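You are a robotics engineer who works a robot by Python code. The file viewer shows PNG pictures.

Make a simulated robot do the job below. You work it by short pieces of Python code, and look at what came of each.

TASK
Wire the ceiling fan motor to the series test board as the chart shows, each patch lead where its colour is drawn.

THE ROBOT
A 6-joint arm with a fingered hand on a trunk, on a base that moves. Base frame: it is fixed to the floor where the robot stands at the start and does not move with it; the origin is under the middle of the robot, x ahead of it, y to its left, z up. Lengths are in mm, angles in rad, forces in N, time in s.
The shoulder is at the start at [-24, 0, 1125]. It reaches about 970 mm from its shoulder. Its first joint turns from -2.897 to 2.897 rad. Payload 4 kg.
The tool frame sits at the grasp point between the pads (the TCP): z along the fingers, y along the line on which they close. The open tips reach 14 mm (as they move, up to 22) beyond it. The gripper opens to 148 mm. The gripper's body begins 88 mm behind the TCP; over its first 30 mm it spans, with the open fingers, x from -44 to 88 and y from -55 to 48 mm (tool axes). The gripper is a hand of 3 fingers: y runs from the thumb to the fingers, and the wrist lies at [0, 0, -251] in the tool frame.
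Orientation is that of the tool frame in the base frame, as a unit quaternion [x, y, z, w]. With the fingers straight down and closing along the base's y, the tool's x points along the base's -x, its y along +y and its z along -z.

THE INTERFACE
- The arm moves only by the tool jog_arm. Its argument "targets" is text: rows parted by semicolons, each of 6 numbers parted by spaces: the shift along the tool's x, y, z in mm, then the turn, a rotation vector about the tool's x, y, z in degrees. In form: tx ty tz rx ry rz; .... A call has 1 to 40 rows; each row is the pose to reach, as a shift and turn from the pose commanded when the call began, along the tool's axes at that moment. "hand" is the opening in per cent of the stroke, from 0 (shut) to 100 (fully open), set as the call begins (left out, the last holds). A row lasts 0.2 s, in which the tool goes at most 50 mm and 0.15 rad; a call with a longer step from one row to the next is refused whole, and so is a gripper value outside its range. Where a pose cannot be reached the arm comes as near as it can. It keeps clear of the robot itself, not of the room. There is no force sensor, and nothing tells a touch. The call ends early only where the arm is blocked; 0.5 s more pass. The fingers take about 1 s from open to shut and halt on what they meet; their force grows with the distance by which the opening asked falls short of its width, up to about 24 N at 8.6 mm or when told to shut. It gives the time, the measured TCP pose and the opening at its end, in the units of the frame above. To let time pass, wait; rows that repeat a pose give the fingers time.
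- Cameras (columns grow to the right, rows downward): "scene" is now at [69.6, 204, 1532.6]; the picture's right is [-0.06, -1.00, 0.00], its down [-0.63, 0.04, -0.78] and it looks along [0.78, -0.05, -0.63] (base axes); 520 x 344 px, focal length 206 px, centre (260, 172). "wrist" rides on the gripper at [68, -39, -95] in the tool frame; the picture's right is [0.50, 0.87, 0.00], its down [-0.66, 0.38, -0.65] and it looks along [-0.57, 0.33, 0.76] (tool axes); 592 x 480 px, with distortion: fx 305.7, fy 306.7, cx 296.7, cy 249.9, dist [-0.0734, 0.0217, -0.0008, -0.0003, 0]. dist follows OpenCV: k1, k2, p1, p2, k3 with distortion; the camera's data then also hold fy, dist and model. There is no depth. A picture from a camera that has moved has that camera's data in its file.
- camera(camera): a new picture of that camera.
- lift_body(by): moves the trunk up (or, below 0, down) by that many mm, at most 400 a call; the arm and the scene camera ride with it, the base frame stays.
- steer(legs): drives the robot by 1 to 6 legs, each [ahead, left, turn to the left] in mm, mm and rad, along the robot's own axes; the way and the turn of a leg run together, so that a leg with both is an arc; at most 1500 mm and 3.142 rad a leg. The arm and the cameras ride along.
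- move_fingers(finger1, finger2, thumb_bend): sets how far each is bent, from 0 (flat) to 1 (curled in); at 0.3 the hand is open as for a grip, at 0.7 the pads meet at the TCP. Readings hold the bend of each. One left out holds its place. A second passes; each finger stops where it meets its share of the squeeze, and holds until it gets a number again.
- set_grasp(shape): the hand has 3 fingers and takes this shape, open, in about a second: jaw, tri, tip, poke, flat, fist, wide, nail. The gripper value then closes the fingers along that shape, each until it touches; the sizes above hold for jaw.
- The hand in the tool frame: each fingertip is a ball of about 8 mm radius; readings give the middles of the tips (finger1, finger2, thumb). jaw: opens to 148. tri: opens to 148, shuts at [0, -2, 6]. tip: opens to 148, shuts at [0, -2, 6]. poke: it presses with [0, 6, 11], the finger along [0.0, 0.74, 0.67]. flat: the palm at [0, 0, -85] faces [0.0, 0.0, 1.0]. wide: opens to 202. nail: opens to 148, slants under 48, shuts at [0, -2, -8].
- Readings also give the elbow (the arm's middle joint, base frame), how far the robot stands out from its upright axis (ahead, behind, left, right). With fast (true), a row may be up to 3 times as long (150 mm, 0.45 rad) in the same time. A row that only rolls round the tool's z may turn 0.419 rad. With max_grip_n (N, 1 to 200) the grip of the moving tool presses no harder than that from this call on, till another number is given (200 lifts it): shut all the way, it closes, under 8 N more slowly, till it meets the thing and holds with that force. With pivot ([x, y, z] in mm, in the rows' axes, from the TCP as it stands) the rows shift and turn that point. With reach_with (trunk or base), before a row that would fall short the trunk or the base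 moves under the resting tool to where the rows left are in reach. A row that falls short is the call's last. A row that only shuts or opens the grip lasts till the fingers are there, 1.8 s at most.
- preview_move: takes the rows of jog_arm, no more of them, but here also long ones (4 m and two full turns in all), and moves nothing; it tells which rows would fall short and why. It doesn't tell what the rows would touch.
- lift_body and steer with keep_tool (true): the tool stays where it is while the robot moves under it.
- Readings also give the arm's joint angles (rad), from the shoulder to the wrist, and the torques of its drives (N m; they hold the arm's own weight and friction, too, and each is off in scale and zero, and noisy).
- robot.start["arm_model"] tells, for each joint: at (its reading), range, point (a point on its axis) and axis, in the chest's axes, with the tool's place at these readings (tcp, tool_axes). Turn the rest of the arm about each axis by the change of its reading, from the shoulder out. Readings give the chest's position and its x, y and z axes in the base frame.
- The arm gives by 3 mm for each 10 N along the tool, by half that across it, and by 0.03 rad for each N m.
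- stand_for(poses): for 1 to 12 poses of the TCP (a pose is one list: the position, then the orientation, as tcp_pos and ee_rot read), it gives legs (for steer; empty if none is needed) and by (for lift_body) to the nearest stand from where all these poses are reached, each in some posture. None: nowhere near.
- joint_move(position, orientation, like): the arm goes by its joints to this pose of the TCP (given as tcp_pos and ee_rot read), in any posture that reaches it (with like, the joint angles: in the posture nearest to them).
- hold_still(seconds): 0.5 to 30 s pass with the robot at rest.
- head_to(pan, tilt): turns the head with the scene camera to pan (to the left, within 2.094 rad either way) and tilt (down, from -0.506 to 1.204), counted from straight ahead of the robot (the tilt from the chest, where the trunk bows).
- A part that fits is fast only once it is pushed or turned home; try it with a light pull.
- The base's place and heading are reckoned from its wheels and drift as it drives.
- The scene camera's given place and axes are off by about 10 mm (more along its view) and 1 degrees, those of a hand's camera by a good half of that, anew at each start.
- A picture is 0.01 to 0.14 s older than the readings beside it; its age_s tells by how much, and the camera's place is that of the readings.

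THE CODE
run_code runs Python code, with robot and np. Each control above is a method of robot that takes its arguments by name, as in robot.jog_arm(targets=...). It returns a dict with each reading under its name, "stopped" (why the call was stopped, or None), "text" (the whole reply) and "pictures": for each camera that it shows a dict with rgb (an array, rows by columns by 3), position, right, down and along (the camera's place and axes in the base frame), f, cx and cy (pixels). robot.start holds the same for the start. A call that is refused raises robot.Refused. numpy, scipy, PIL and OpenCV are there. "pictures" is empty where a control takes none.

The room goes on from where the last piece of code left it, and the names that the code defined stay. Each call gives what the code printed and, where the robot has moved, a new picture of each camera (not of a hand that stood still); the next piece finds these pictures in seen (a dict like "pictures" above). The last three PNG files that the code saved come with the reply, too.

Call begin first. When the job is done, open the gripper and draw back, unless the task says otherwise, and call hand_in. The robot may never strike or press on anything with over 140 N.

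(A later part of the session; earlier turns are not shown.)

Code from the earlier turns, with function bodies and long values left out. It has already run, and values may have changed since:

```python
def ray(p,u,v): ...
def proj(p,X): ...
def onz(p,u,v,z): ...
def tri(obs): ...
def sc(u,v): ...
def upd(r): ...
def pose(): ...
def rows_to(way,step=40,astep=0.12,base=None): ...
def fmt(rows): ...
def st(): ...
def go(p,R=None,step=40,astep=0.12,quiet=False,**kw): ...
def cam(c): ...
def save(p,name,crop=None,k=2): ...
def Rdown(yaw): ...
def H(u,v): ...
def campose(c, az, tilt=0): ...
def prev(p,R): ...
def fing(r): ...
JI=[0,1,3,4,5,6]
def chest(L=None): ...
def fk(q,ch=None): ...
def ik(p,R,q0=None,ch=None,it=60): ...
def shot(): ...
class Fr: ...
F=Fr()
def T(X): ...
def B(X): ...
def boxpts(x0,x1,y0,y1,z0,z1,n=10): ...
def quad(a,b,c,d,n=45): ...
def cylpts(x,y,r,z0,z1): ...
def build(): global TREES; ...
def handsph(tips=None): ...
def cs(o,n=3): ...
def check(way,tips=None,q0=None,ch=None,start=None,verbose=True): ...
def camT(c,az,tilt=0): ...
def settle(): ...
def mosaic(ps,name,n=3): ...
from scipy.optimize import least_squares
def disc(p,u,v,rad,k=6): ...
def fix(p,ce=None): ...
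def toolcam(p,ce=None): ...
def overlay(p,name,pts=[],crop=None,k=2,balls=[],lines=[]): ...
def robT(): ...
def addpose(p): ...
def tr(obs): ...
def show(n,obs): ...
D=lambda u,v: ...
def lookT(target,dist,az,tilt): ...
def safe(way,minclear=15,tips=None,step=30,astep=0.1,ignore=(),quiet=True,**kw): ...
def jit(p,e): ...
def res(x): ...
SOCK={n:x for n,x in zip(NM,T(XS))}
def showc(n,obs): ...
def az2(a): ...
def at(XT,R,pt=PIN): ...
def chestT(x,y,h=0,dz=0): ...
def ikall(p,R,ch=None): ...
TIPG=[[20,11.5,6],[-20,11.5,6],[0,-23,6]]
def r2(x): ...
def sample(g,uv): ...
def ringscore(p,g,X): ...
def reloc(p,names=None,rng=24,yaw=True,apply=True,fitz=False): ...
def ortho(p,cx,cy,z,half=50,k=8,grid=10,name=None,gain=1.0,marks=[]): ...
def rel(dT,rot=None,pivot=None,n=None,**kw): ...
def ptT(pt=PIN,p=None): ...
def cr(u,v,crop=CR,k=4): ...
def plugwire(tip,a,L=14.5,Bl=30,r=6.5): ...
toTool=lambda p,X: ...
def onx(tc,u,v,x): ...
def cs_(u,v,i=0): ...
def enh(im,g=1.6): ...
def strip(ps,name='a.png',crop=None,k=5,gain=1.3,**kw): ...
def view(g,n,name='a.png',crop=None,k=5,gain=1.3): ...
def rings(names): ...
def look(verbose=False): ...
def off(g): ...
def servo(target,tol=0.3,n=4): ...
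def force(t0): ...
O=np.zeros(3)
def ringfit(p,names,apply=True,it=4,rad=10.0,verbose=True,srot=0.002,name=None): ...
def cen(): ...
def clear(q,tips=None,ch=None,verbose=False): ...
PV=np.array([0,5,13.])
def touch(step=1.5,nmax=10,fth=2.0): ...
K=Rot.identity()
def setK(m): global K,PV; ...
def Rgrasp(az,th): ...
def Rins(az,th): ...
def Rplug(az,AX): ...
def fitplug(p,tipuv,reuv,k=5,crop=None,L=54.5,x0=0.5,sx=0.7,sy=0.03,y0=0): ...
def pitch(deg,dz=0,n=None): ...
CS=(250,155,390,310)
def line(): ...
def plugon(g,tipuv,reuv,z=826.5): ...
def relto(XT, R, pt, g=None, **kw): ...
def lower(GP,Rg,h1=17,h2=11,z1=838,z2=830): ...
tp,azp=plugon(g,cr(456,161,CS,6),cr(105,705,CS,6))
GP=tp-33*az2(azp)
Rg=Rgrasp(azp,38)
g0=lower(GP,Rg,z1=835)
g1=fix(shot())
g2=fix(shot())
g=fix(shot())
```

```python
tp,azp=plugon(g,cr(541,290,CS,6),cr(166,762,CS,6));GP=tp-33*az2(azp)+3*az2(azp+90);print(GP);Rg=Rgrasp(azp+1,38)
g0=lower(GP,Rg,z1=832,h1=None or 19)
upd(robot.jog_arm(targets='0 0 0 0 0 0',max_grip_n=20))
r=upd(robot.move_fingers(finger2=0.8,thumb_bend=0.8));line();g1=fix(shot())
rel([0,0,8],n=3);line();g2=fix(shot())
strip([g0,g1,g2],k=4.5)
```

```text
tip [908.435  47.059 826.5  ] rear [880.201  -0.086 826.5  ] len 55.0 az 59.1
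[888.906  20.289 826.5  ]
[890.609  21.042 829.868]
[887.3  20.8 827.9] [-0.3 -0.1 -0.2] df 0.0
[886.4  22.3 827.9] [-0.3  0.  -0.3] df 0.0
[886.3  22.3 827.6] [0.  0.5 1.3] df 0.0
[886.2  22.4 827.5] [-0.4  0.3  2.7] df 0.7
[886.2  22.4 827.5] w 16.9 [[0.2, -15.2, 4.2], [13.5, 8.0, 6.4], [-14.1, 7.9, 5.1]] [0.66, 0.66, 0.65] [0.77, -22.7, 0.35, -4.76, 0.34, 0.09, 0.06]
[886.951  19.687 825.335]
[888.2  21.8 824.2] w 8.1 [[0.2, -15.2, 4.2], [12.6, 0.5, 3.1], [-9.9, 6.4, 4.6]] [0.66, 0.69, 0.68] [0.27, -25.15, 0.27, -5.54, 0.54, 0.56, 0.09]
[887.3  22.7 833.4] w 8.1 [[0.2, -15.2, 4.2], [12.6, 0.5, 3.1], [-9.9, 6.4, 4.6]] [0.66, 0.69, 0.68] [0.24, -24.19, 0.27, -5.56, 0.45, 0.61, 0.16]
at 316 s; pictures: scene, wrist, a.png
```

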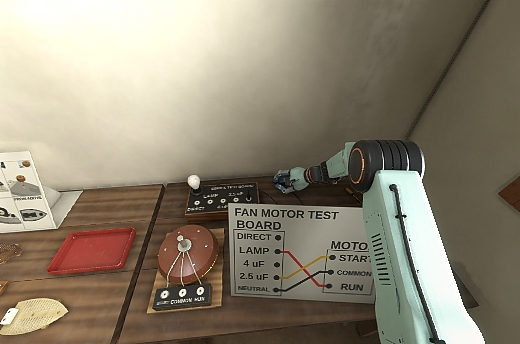

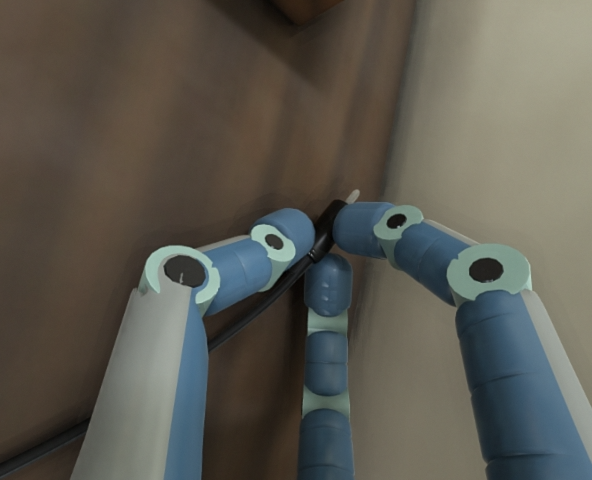

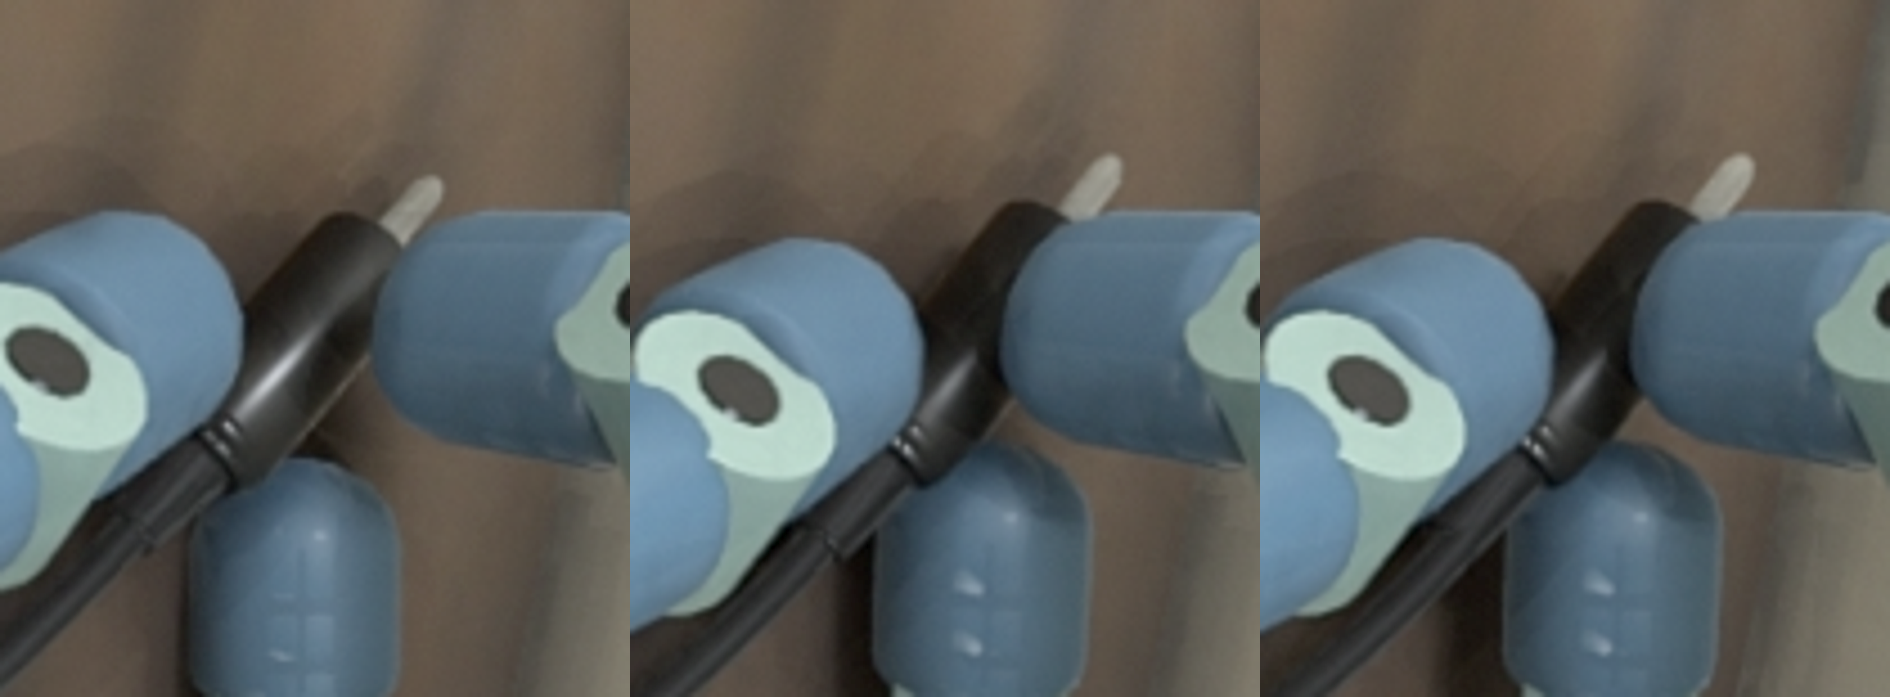

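```python
rel([-50,0,10],n=6);upd(robot.hold_still(seconds=2));line();g0=fix(shot())
rel([0,0,40],n=4);upd(robot.hold_still(seconds=2));line();g1=fix(shot())
strip([g2,g0,g1],k=4.5)
```

```text
[838.1  22.1 841.4] w 8.1 [[0.2, -15.2, 4.2], [12.6, 0.5, 3.1], [-9.9, 6.4, 4.6]] [0.66, 0.69, 0.68] [0.4, -23.2, 0.29, -5.02, 0.42, 0.68, 0.13]
[835.6  20.7 882.2] w 8.1 [[0.2, -15.2, 4.2], [12.6, 0.5, 3.1], [-9.9, 6.4, 4.6]] [0.66, 0.69, 0.68] [0.28, -22.53, 0.23, -5.3, 0.46, 0.61, 0.12]
at 323 s; pictures: scene, wrist, a.png
```

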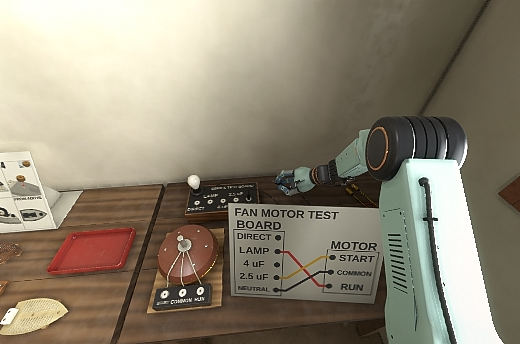

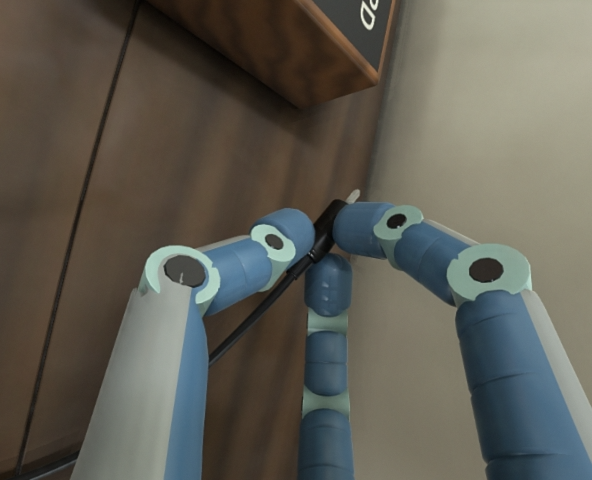

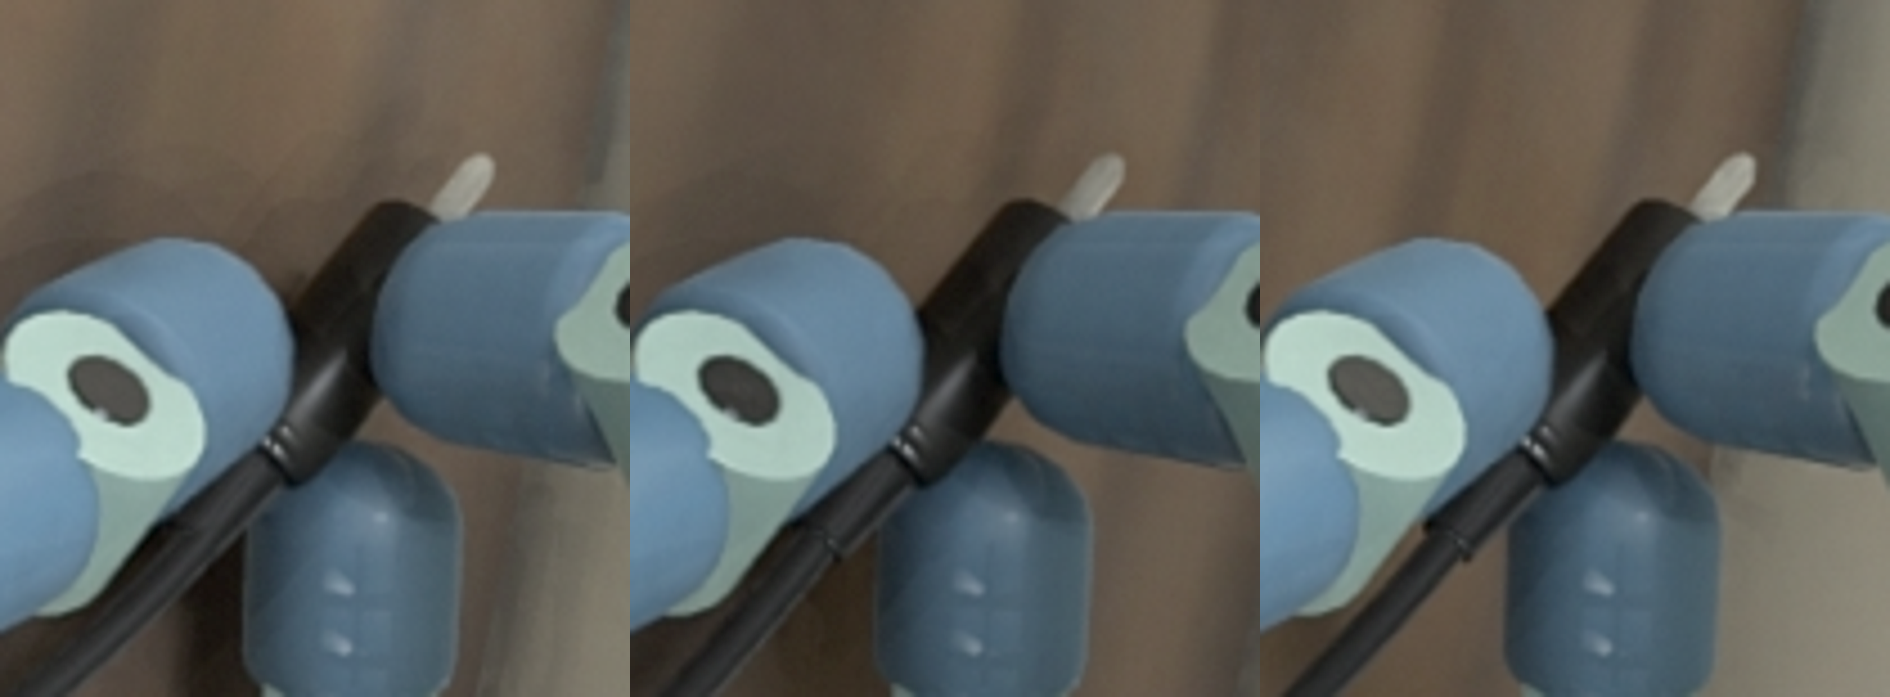

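```python
def fitplug2(p,tipuv,reuv,k=4.5,crop=None,L=54.5,sx=0.7,sy=0.15,extra=[]):
    tc=toolcam(p);U=np.array([cr(*tipuv,crop or CS,k),cr(*reuv,crop or CS,k)]);tips=K.apply(p['tips']);top=np.argmin(tips[:,1]);pr=np.delete(tips,top,0)
    def un(x):
        a=np.array([np.sin(x[4]),-np.sin(x[3])*np.cos(x[4]),np.cos(x[3])*np.cos(x[4])]);return x[:3],a
    def dist(t,a,X): return np.linalg.norm(np.cross(X-t,a),axis=-1)
    def rs(x):
        t,a=un(x);d=dist(t,a,pr);return np.r_[(proj(tc,K.inv().apply([t,t-a*L]))-U).ravel()/0.4,(d[0]-d[1])/2/sx,x[4]/sy]
    s_=least_squares(rs,[1,-20,33,.8,0]);t,a=un(s_.x);m=pr.mean(0);s0=(t-m)@a
    print('tip',t,'axis',a,'theta %.1f skew %.1f'%tuple(np.degrees(s_.x[3:])),'res',s_.fun.round(1),'dist',dist(t,a,tips).round(1),'pinch %.1f from tip'%s0);return K.inv().apply(t),K.inv().apply(a)
TIP,AX=fitplug2(g1,(1749-1260,155),(1446-1260,538))
overlay(toolcam(g1),'a.png',crop=CS,k=7,lines=plugwire(TIP,AX))
for bx,by,hd in[(100,60,30),(60,100,20),(120,0,35),(0,330,0)]:
  ch=chestT(bx,by,hd)
  for n in('COMMON',):
    for nm,w in(('slant0',at(SOCK[n]+[0,0,-8],Rplug(0,AX),TIP)),('slant-20',at(SOCK[n]+[0,0,-8],Rplug(-20,AX),TIP)),('vert',at(SOCK[n]+[0,0,28],Rins(0,0),O))):
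      for q in ikall(*w,ch): print(bx,by,hd,n,nm,q[JI].round(2),cs(clear(q,ch=ch),4))
```

```text
tip [  3.988 -22.91   37.759] axis [ 0.051 -0.643  0.764] theta 40.1 skew 2.9 res [-0.  -0.  -0.   0.  -0.   0.3] dist [15.9 11.6 11.7] pinch 43.0 from tip
100 60 30 COMMON slant0 [-0.43  0.48  2.22 -1.72  0.64  0.44] fing-motor:15 fing-table:65 hand-motor:92 fing-chart:116
100 60 30 COMMON slant0 [-0.43  0.48  2.22  1.42 -0.64 -2.7 ] fing-motor:15 fing-table:65 hand-motor:92 fing-chart:116
100 60 30 COMMON slant-20 [-0.48  0.55  2.03 -1.27  0.8   0.33] fing-motor:15 fing-table:65 hand-motor:90 fing-chart:126
100 60 30 COMMON slant-20 [-0.48  0.55  2.03  1.87 -0.8  -2.82] fing-motor:15 fing-table:65 hand-motor:90 fing-chart:126
100 60 30 COMMON vert [-0.14  0.52  1.82 -0.03  0.66 -1.4 ] fing-motor:5 fing-table:66 hand-motor:67 fing-chart:101
60 100 20 COMMON slant0 [-0.44  0.47  2.24 -1.9   0.59  0.47] fing-motor:15 fing-table:65 hand-motor:92 fing-chart:116
60 100 20 COMMON slant0 [-0.44  0.47  2.24  1.25 -0.59 -2.67] fing-motor:15 fing-table:65 hand-motor:92 fing-chart:116
60 100 20 COMMON slant-20 [-0.52  0.54  2.07 -1.39  0.74  0.32] fing-motor:15 fing-table:65 hand-motor:90 fing-chart:126
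60 100 20 COMMON slant-20 [-0.52  0.54  2.07  1.75 -0.74 -2.82] fing-motor:15 fing-table:65 hand-motor:90 fing-chart:126
60 100 20 COMMON vert [-0.2   0.54  1.79 -0.04  0.68 -1.52] fing-motor:5 fing-table:66 hand-motor:67 fing-chart:101
120 0 35 COMMON slant0 [-0.46  0.53  2.08 -1.51  0.68  0.31] fing-motor:15 fing-table:65 hand-motor:92 fing-chart:116
120 0 35 COMMON slant0 [-0.46  0.53  2.08  1.63 -0.68 -2.83] fing-motor:15 fing-table:65 hand-motor:92 fing-chart:116
120 0 35 COMMON slant-20 [-0.5   0.62  1.87 -1.12  0.87  0.24] fing-motor:15 fing-table:65 hand-motor:90 fing-chart:126
120 0 35 COMMON slant-20 [-0.5   0.62  1.87  2.02 -0.87 -2.9 ] fing-motor:15 fing-table:65 hand-motor:90 fing-chart:126
120 0 35 COMMON vert [-0.17  0.57  1.73 -0.04  0.71 -1.28] fing-motor:5 fing-table:66 hand-motor:67 fing-chart:101
0 330 0 COMMON slant0 [-0.1   0.4   2.4   0.24 -0.5  -2.27] fing-motor:15 fing-table:65 hand-motor:92 fing-chart:116
0 330 0 COMMON slant-20 [-0.26  0.43  2.33 -2.19  0.55  0.61] fing-motor:15 fing-table:65 hand-motor:90 fing-chart:126
0 330 0 COMMON slant-20 [-0.26  0.43  2.33  0.96 -0.55 -2.53] fing-motor:15 fing-table:65 hand-motor:90 fing-chart:126
0 330 0 COMMON vert [-0.05  0.52  1.83 -0.01  0.66 -2.03] fing-motor:5 fing-table:66 hand-motor:67 fing-chart:101
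at 323 s; pictures: a.png
```

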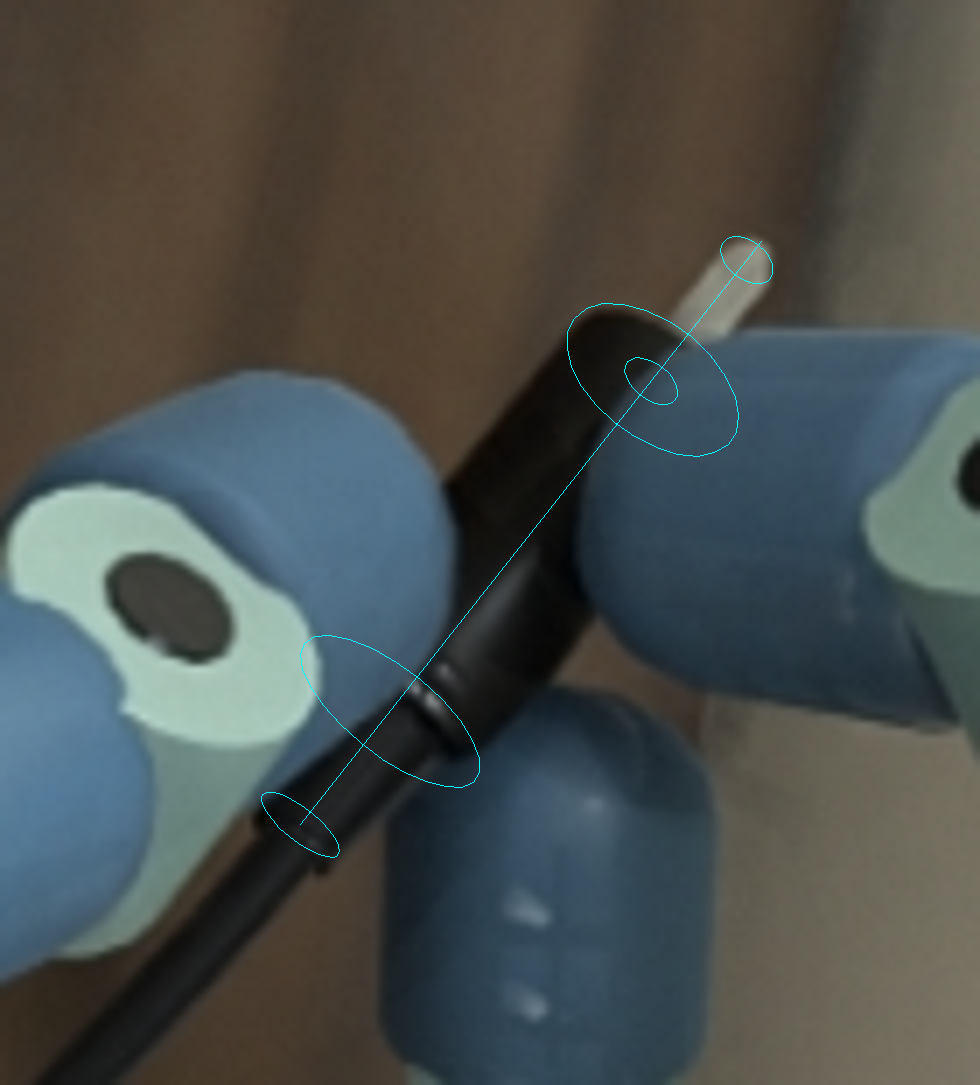

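```python
Ri=Rplug(-25,AX)
w=[at([830,60,1000],pose()[1],TIP),at([790,200,1090],Rplug(-70,AX),TIP),at([730,270,1090],Ri,TIP)]
e,o,q=check(w)
ch=chestT(110,20,30)
for bx,by,hd in[(190,-30,10),(150,0,20),(110,20,30)]:
    q,e=ik(*w[-1],q,chestT(bx,by,hd));print(e,q[JI].round(2),cs(clear(q,ch=chestT(bx,by,hd))))
w2=[at([600,300,1060],Ri,TIP),at([490,340,990],Rplug(-15,AX),TIP),at(SOCK['COMMON']+[0,0,25],Rplug(-15,AX),TIP)]
check(w2,q0=q,ch=ch,start=w[-1])
```

```text
ikerr 0.0 q [-0.86  0.45  1.42 -0.87  1.16 -0.47] arm-chart:60 hand-chart:82 fing-table:87 fing-board:87
0.0036073318956737683 [-0.6   0.46  1.39 -0.85  1.11 -0.54] hand-chart:104 fing-chart:117 fing-bulb:171
0.005212702250925114 [-0.34  0.48  1.33 -0.81  1.06 -0.64] hand-chart:104 fing-chart:117 fing-bulb:171
0.006110429782834189 [-0.09  0.53  1.22 -0.75  1.04 -0.74] hand-chart:104 fing-chart:117 fing-bulb:171
ikerr 0.0 q [-0.54  0.51  1.98 -1.2   0.83  0.19] fing-motor:36 fing-chart:87 fing-table:98 hand-chart:107
at 323 s; pictures: none, as the robot has not moved
```

```python
upd(robot.head_to(pan=0.15,tilt=0.8))
safe(w,minclear=30,step=20,astep=0.08);settle();line();g=fix(shot());strip([g1,g],k=4.5);h=cam('scene');save(h,'b.png',crop=(120,60,400,330),k=4)
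```

```text
[ 733.2  268.  1127. ] w 4.5 [[0.4, -15.0, 5.9], [5.9, 2.4, 1.2], [-4.4, 3.2, 2.5]] [0.66, 0.72, 0.69] [-1.68, -19.13, 0.3, -7.5, -0.65, 0.08, 0.07]
at 333 s; pictures: scene, wrist, a.png, b.png
```

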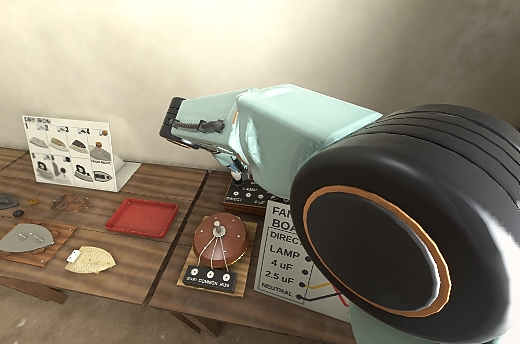

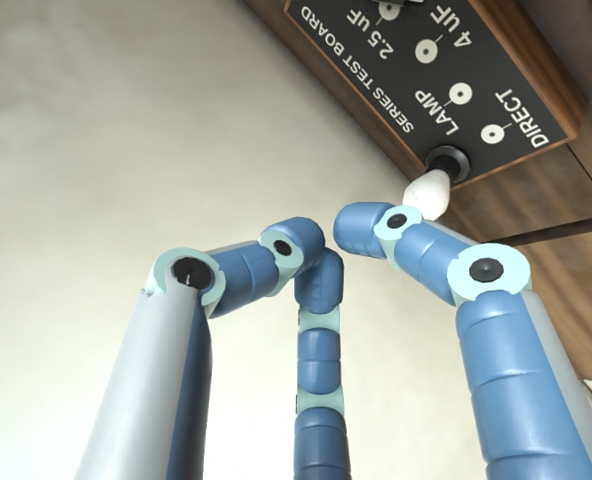

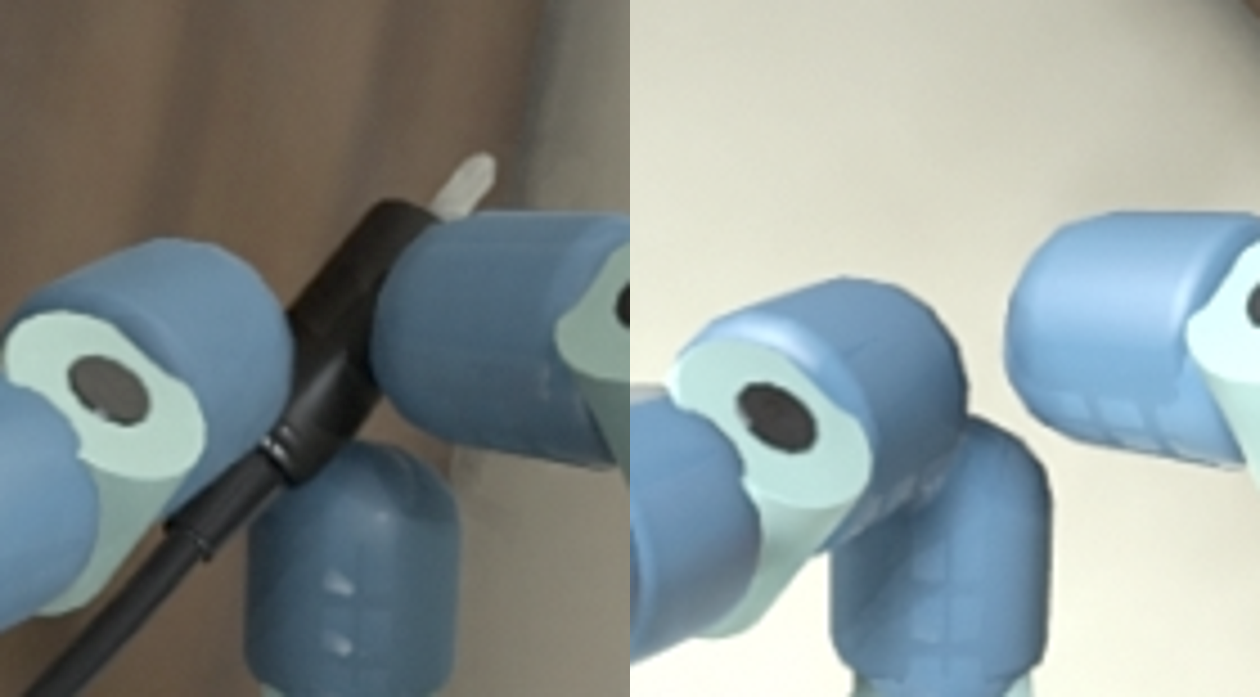

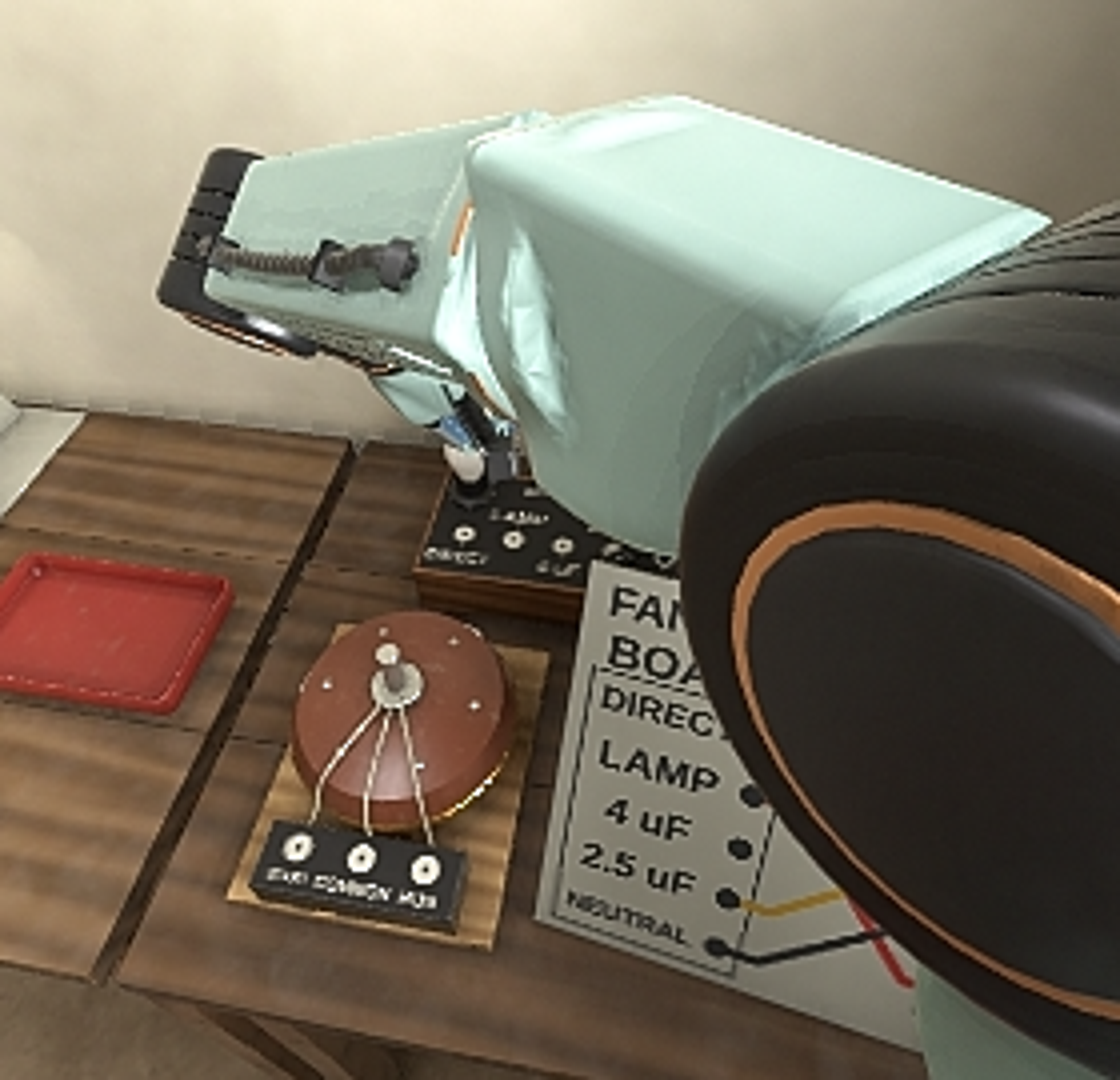

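```python
upd(robot.set_grasp(shape='jaw'))
w=[at([740,230,1130],Rins(-60,5),O),camT([780,130,1200],70,0)];check(w);safe(w,minclear=30);settle();g=fix(shot());save(g,'a.png');st()
```

```text
ikerr 0.0 q [-0.07  0.39  1.64  0.89  0.86  0.39] fing-chart:65 fing-backwall:99 fing-plugN:106 hand-chart:109
t 341.8 tcp [708.5, 362.0, 1077.6] q [0.82, 0.452, 0.18, -0.3] w 148.0 stop None 
  j [-0.072, 0.391, 0.0, 1.642, 0.89, 0.862, 0.384] base [235.3, 12.1, 0.314] elbow [416.1, 82.9, 1426.9]
at 342 s; pictures: scene, wrist, a.png
```

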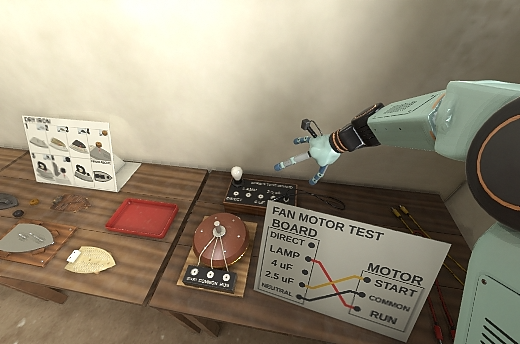

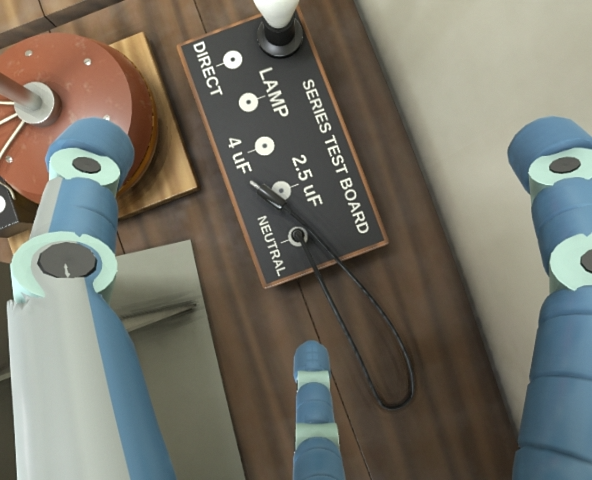

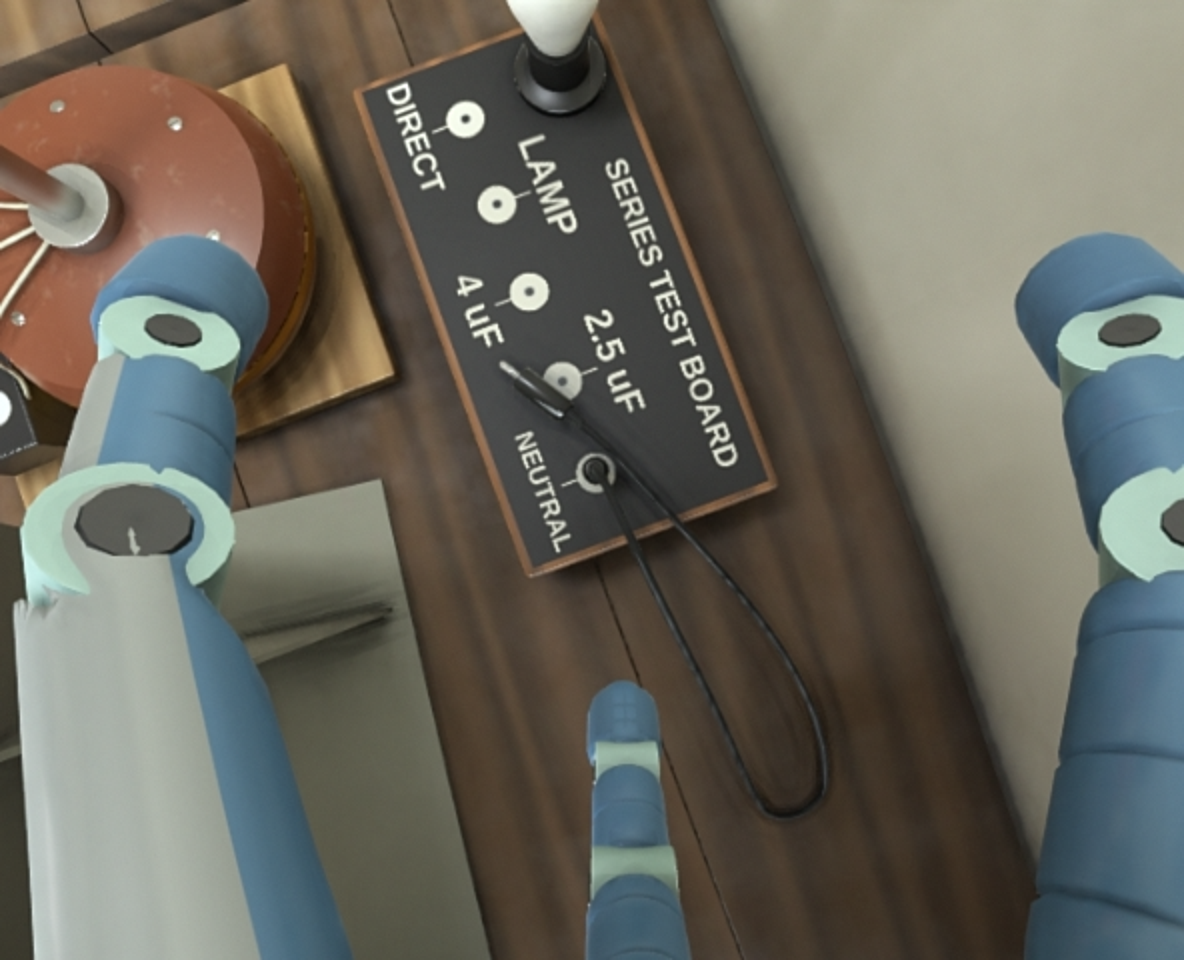

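```python
ringfit(g,['LAMP','4uF','DIRECT']);F.t[2]=0
tp,azp=plugon(g,H(502,362),H(581,421),z=888.5)
ortho(g,775,180,888.5,half=60,k=7,name='b.png',gain=1.4,marks=[tp[:2],(tp-54.5*az2(azp))[:2]])
for m in (0,1):
  setK(m)
  for th in (40,45,50):
   for da in (-6,0):
    for q in ikall(*at(tp-25*az2(azp),Rgrasp(azp+da,th),PV)):
      if q[5]>0: print(m,th,da,q[JI].round(2),cs(clear(q,TIPG),5))
setK(0)
```

```text
ringfit n 180 shift [1.56 1.46 0.92] rot [ 0.03 -0.02  0.01] med 0.11 px
tip [754.832 218.695 888.5  ] rear [782.175 176.545 888.5  ] len 50.2 az 123.0
0 40 -6 [-0.12  1.05  0.99  0.8   1.41  0.9 ] fing-board:-0 fing-plugN:9 hand-plugN:23 hand-backwall:39 arm-backwall:39
0 40 0 [-0.13  1.12  0.83  0.75  1.53  0.91] fing-board:-0 fing-plugN:4 hand-backwall:21 arm-backwall:21 hand-plugN:25
0 45 -6 [-0.14  1.01  1.03  0.74  1.35  0.93] fing-board:1 fing-plugN:9 hand-plugN:25 hand-backwall:46 arm-backwall:47
0 45 0 [-0.15  1.07  0.9   0.69  1.45  0.92] fing-board:0 fing-plugN:4 hand-plugN:26 hand-backwall:30 arm-backwall:30
0 50 -6 [-0.17  0.97  1.08  0.67  1.28  0.97] fing-board:1 fing-plugN:10 hand-plugN:28 hand-backwall:54 arm-backwall:54
0 50 0 [-0.18  1.02  0.96  0.63  1.38  0.94] fing-board:1 fing-plugN:5 hand-plugN:29 hand-backwall:39 arm-backwall:39
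1 40 -6 [-0.12  1.05  0.99  0.8   1.41 -1.19] fing-board:-0 fing-plugN:9 hand-plugN:23 hand-backwall:39 arm-backwall:39
1 40 0 [-0.13  1.12  0.83  0.75  1.53 -1.19] fing-board:-0 fing-plugN:4 hand-backwall:21 arm-backwall:21 hand-plugN:25
1 45 -6 [-0.14  1.01  1.03  0.74  1.35 -1.16] fing-board:1 fing-plugN:9 hand-plugN:25 hand-backwall:46 arm-backwall:47
1 45 0 [-0.15  1.07  0.9   0.69  1.45 -1.17] fing-board:0 fing-plugN:4 hand-plugN:26 hand-backwall:30 arm-backwall:30
1 50 -6 [-0.17  0.97  1.08  0.67  1.28 -1.12] fing-board:1 fing-plugN:10 hand-plugN:28 hand-backwall:54 arm-backwall:54
1 50 0 [-0.18  1.02  0.96  0.63  1.38 -1.15] fing-board:1 fing-plugN:5 hand-plugN:29 hand-backwall:39 arm-backwall:39
at 342 s; pictures: b.png
```

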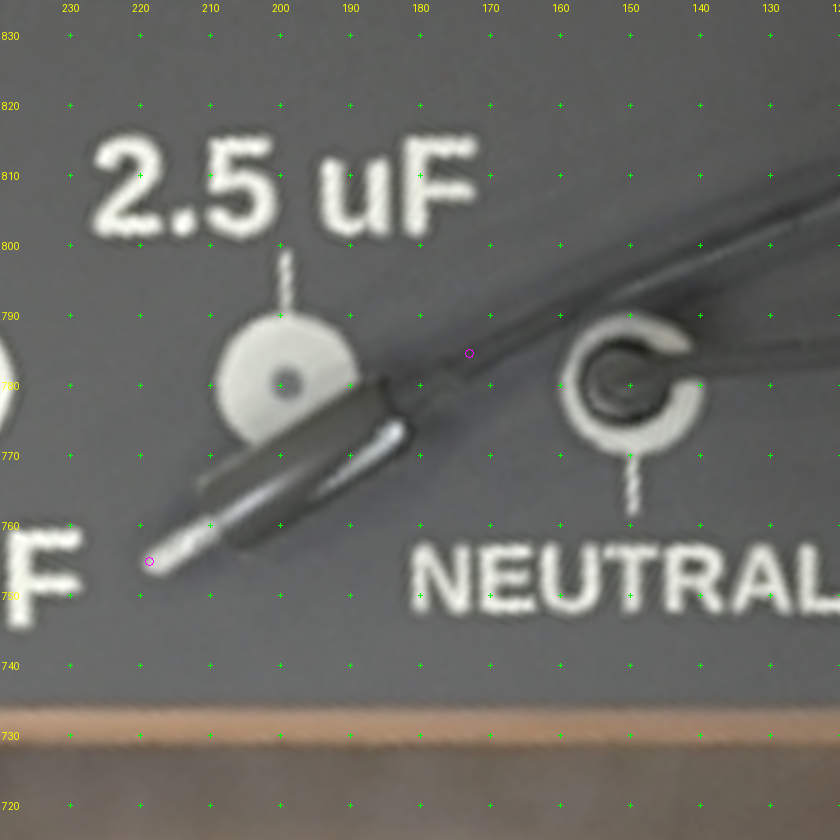

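```python
gtop=g;GP=tp-25*az2(azp);Rg=Rgrasp(119,44)
upd(robot.jog_arm(targets='0 0 0 0 0 0',hand=32))
w=[at(GP+[0,0,130],Rg,PV),at(GP+[0,0,25],Rg,PV)];check(w);safe(w,minclear=5,step=20);settle();g=fix(shot());line();save(g,'a.png')
ringfit(g,['4uF','LAMP','2.5uF']);ortho(g,775,195,888.5,half=50,k=8,name='b.png',gain=1.4,marks=[tp[:2],(tp-54.5*az2(azp))[:2]]);
```

```text
ikerr 0.0 q [-0.14  0.99  0.99  0.73  1.42  0.95] fing-plugN:9 fing-board:22 hand-backwall:39 arm-backwall:39
[768.6 196.7 913.6] w 48.2 [[27.0, 15.4, 5.8], [-28.5, 16.1, 6.0], [-0.2, -32.0, 6.3]] [0.57, 0.57, 0.57] [-0.61, -25.94, 0.19, -6.53, 0.64, 0.43, 0.11]
ringfit n 146 shift [-1.49 -2.04  0.49] rot [-0.05  0.03 -0.  ] med 0.21 px
at 348 s; pictures: scene, wrist, a.png, b.png
```

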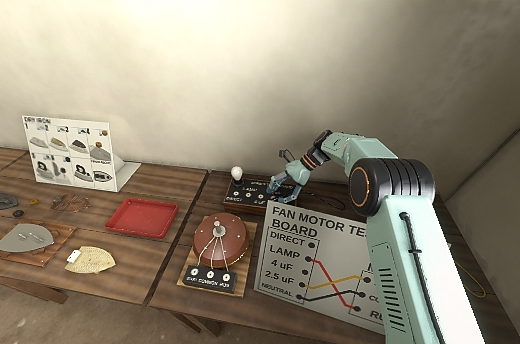

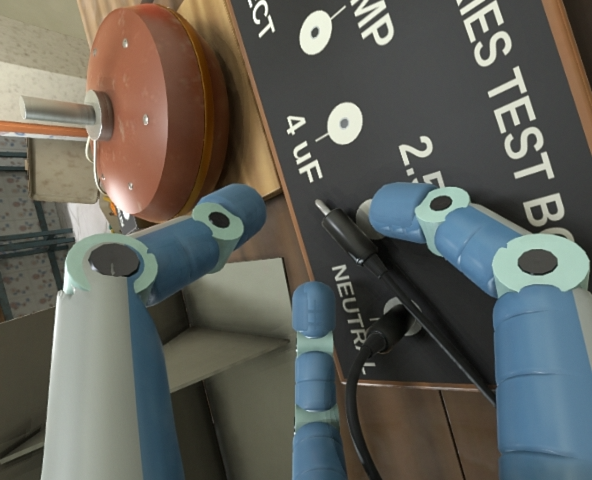

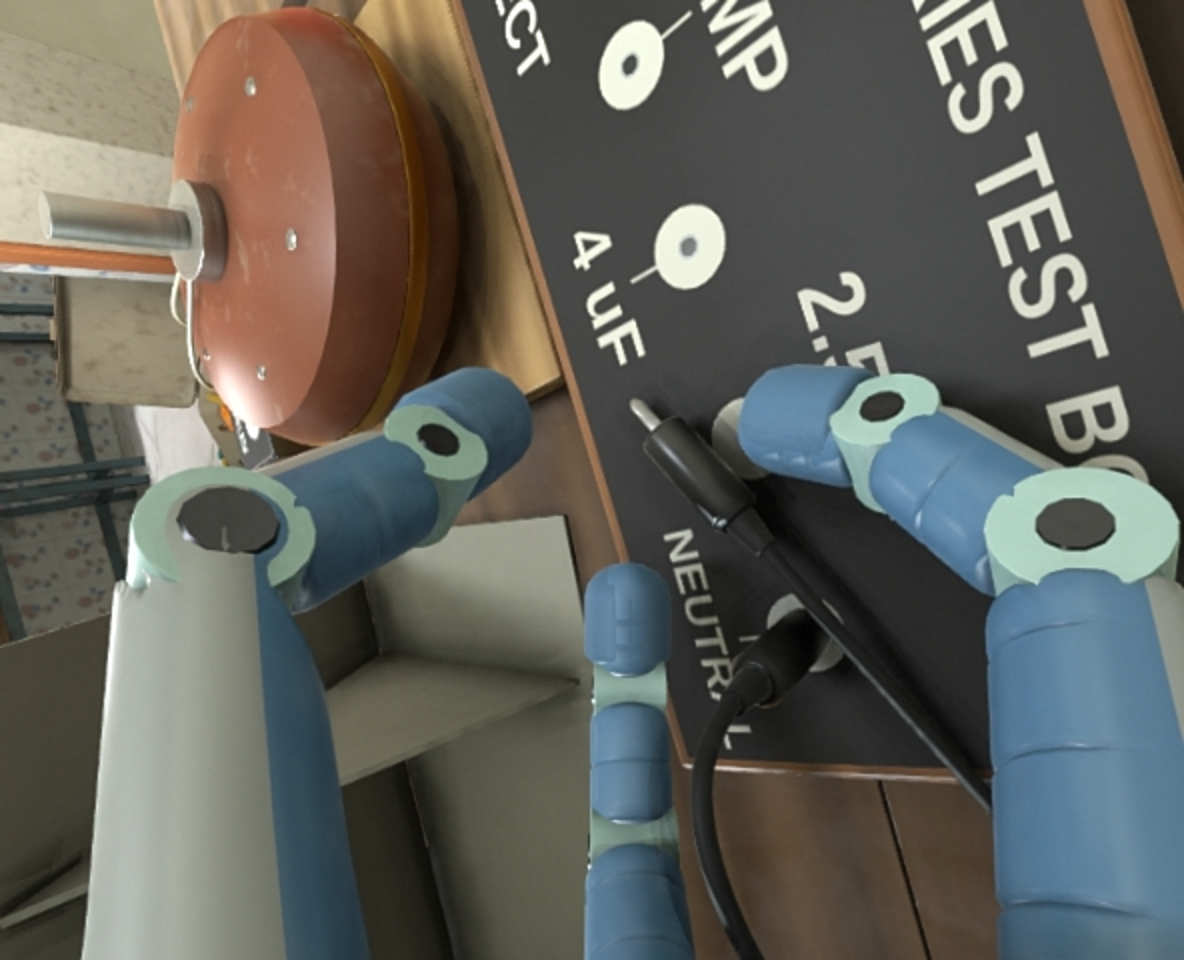

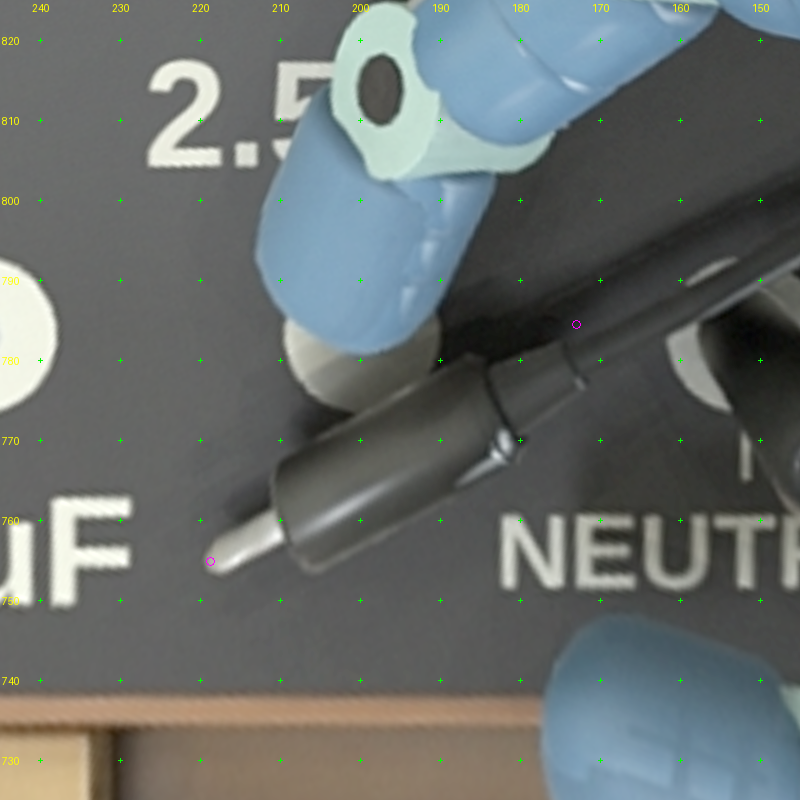

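```python
tp=np.array([755,219,888.5]);GP=tp-25.5*az2(121);Rg=Rgrasp(120,43)
g0=lower(GP,Rg,z1=900,z2=892.5)
upd(robot.jog_arm(targets='0 0 0 0 0 0',max_grip_n=20))
r=upd(robot.move_fingers(finger1=0.8,finger2=0.8));line();g1=fix(shot())
rel([0,0,8],n=3);line();g2=fix(shot())
strip([g0,g1,g2],k=4.5)
```

```text
[767.353 197.459 891.712]
[768.  199.7 889.7] [ 0.  -0.   0.4] df 0.0
[768.9 197.8 890.4] [-0.1 -0.5  0. ] df 0.0
[768.3 200.9 887.4] [-0.1 -0.4  0.6] df 0.0
[768.7 199.7 887. ] [ 0.  -1.3  2.9] df 1.9
[768.7 199.7 887. ] w 15.6 [[14.1, 8.1, 6.3], [-13.5, 6.4, 6.1], [-0.8, -16.2, 5.9]] [0.66, 0.66, 0.66] [-1.48, -24.14, 0.26, -6.25, 0.44, 0.16, 0.1]
[768.654 197.167 885.08 ]
[768.5 200.  885.6] w 8.5 [[12.1, 5.3, 4.4], [-11.7, 3.7, 4.2], [-0.8, -16.2, 5.9]] [0.68, 0.68, 0.66] [-0.59, -26.16, 0.31, -6.53, 0.64, 0.49, 0.08]
[769.1 200.9 894. ] w 8.4 [[12.1, 5.3, 4.4], [-11.7, 3.7, 4.2], [-0.8, -16.2, 5.9]] [0.68, 0.68, 0.66] [-0.73, -25.8, 0.23, -6.61, 0.66, 0.53, 0.09]
at 358 s; pictures: scene, wrist, a.png
```

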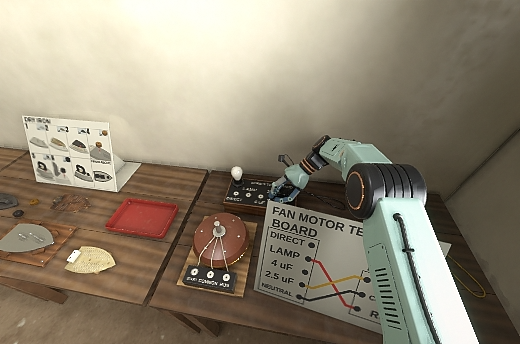

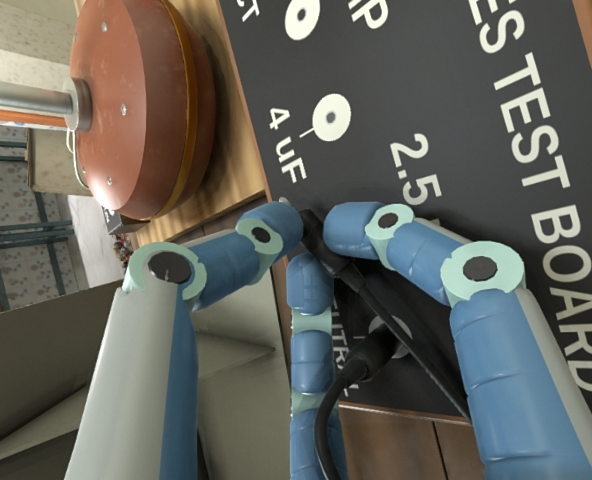

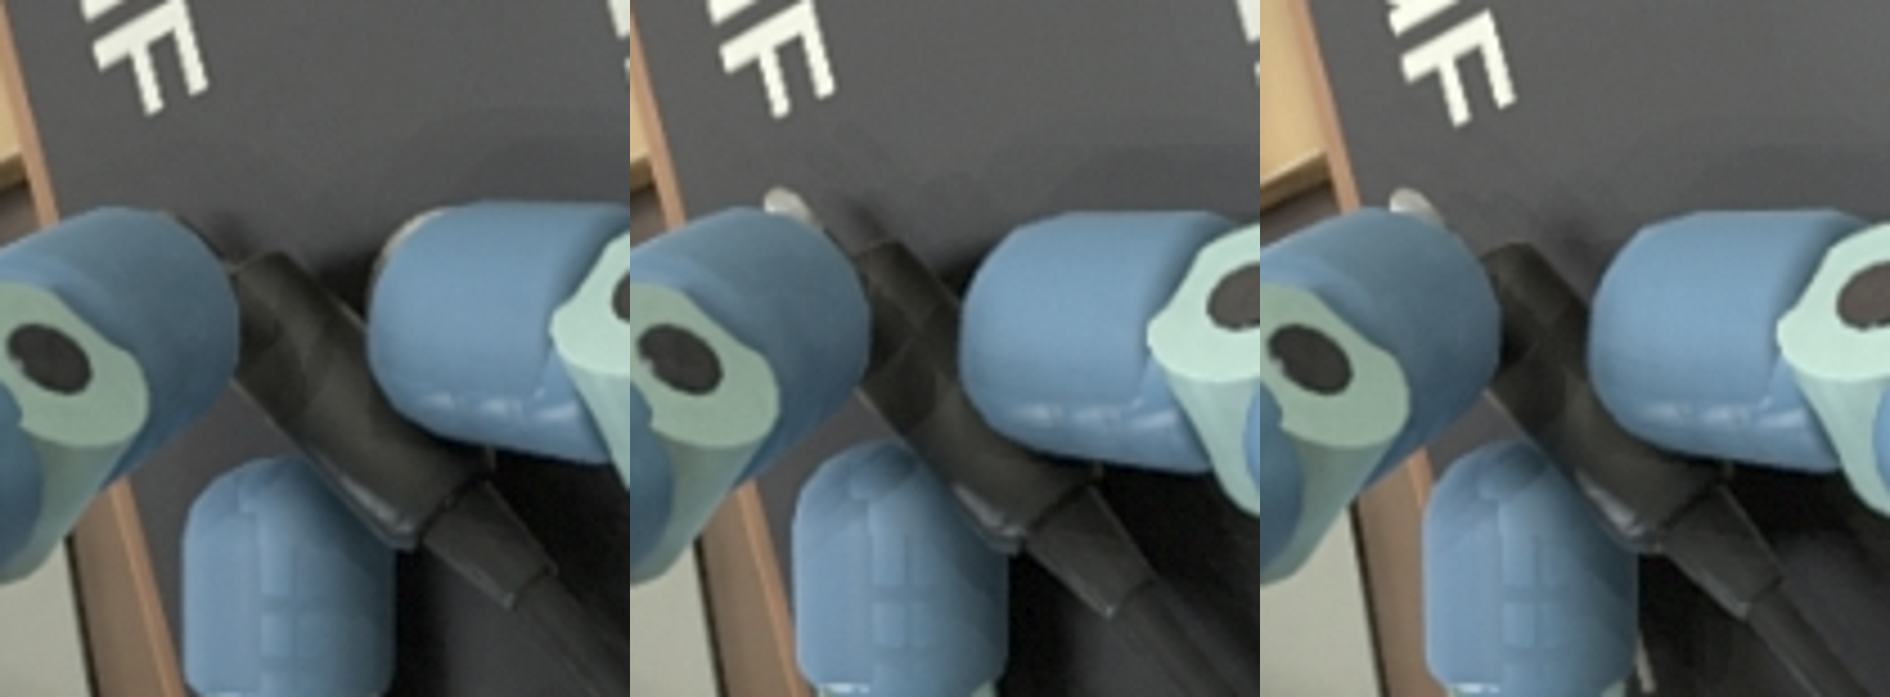

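```python
TIP,AX=fitplug2(g2,(1397-1260,190),(1765-1260,597))
rel([0,0,7],n=3)
r=upd(robot.move_fingers(thumb_bend=0.69));line();g0=fix(shot())
r=upd(robot.move_fingers(thumb_bend=0.705));line();g1=fix(shot())
upd(robot.hold_still(seconds=2));line();g2=fix(shot())
strip([g0,g1,g2],k=4.5)
```

```text
tip [ -0.392 -17.273  30.323] axis [-0.013 -0.707  0.707] theta 45.0 skew -0.7 res [-0.  -0.   0.   0.   0.  -0.1] dist [12.3 12.3 16.5] pinch 33.8 from tip
[769.6 200.7 901.9] w 0.3 [[6.4, 4.5, 2.6], [-5.8, 3.4, 2.3], [0.2, -10.3, 6.2]] [0.71, 0.71, 0.69] [-0.71, -25.86, 0.27, -6.6, 0.64, 0.44, 0.09]
[769.5 200.8 901.9] w 0.0 [[6.4, 4.5, 2.6], [-5.8, 3.4, 2.3], [0.4, -8.9, 6.4]] [0.71, 0.71, 0.7] [-0.75, -25.81, 0.25, -6.55, 0.67, 0.46, 0.09]
[769.5 200.8 901.9] w 0.0 [[6.4, 4.5, 2.6], [-5.8, 3.4, 2.3], [0.4, -8.9, 6.4]] [0.71, 0.71, 0.7] [-0.65, -25.9, 0.32, -6.56, 0.65, 0.46, 0.08]
at 363 s; pictures: scene, wrist, a.png
```

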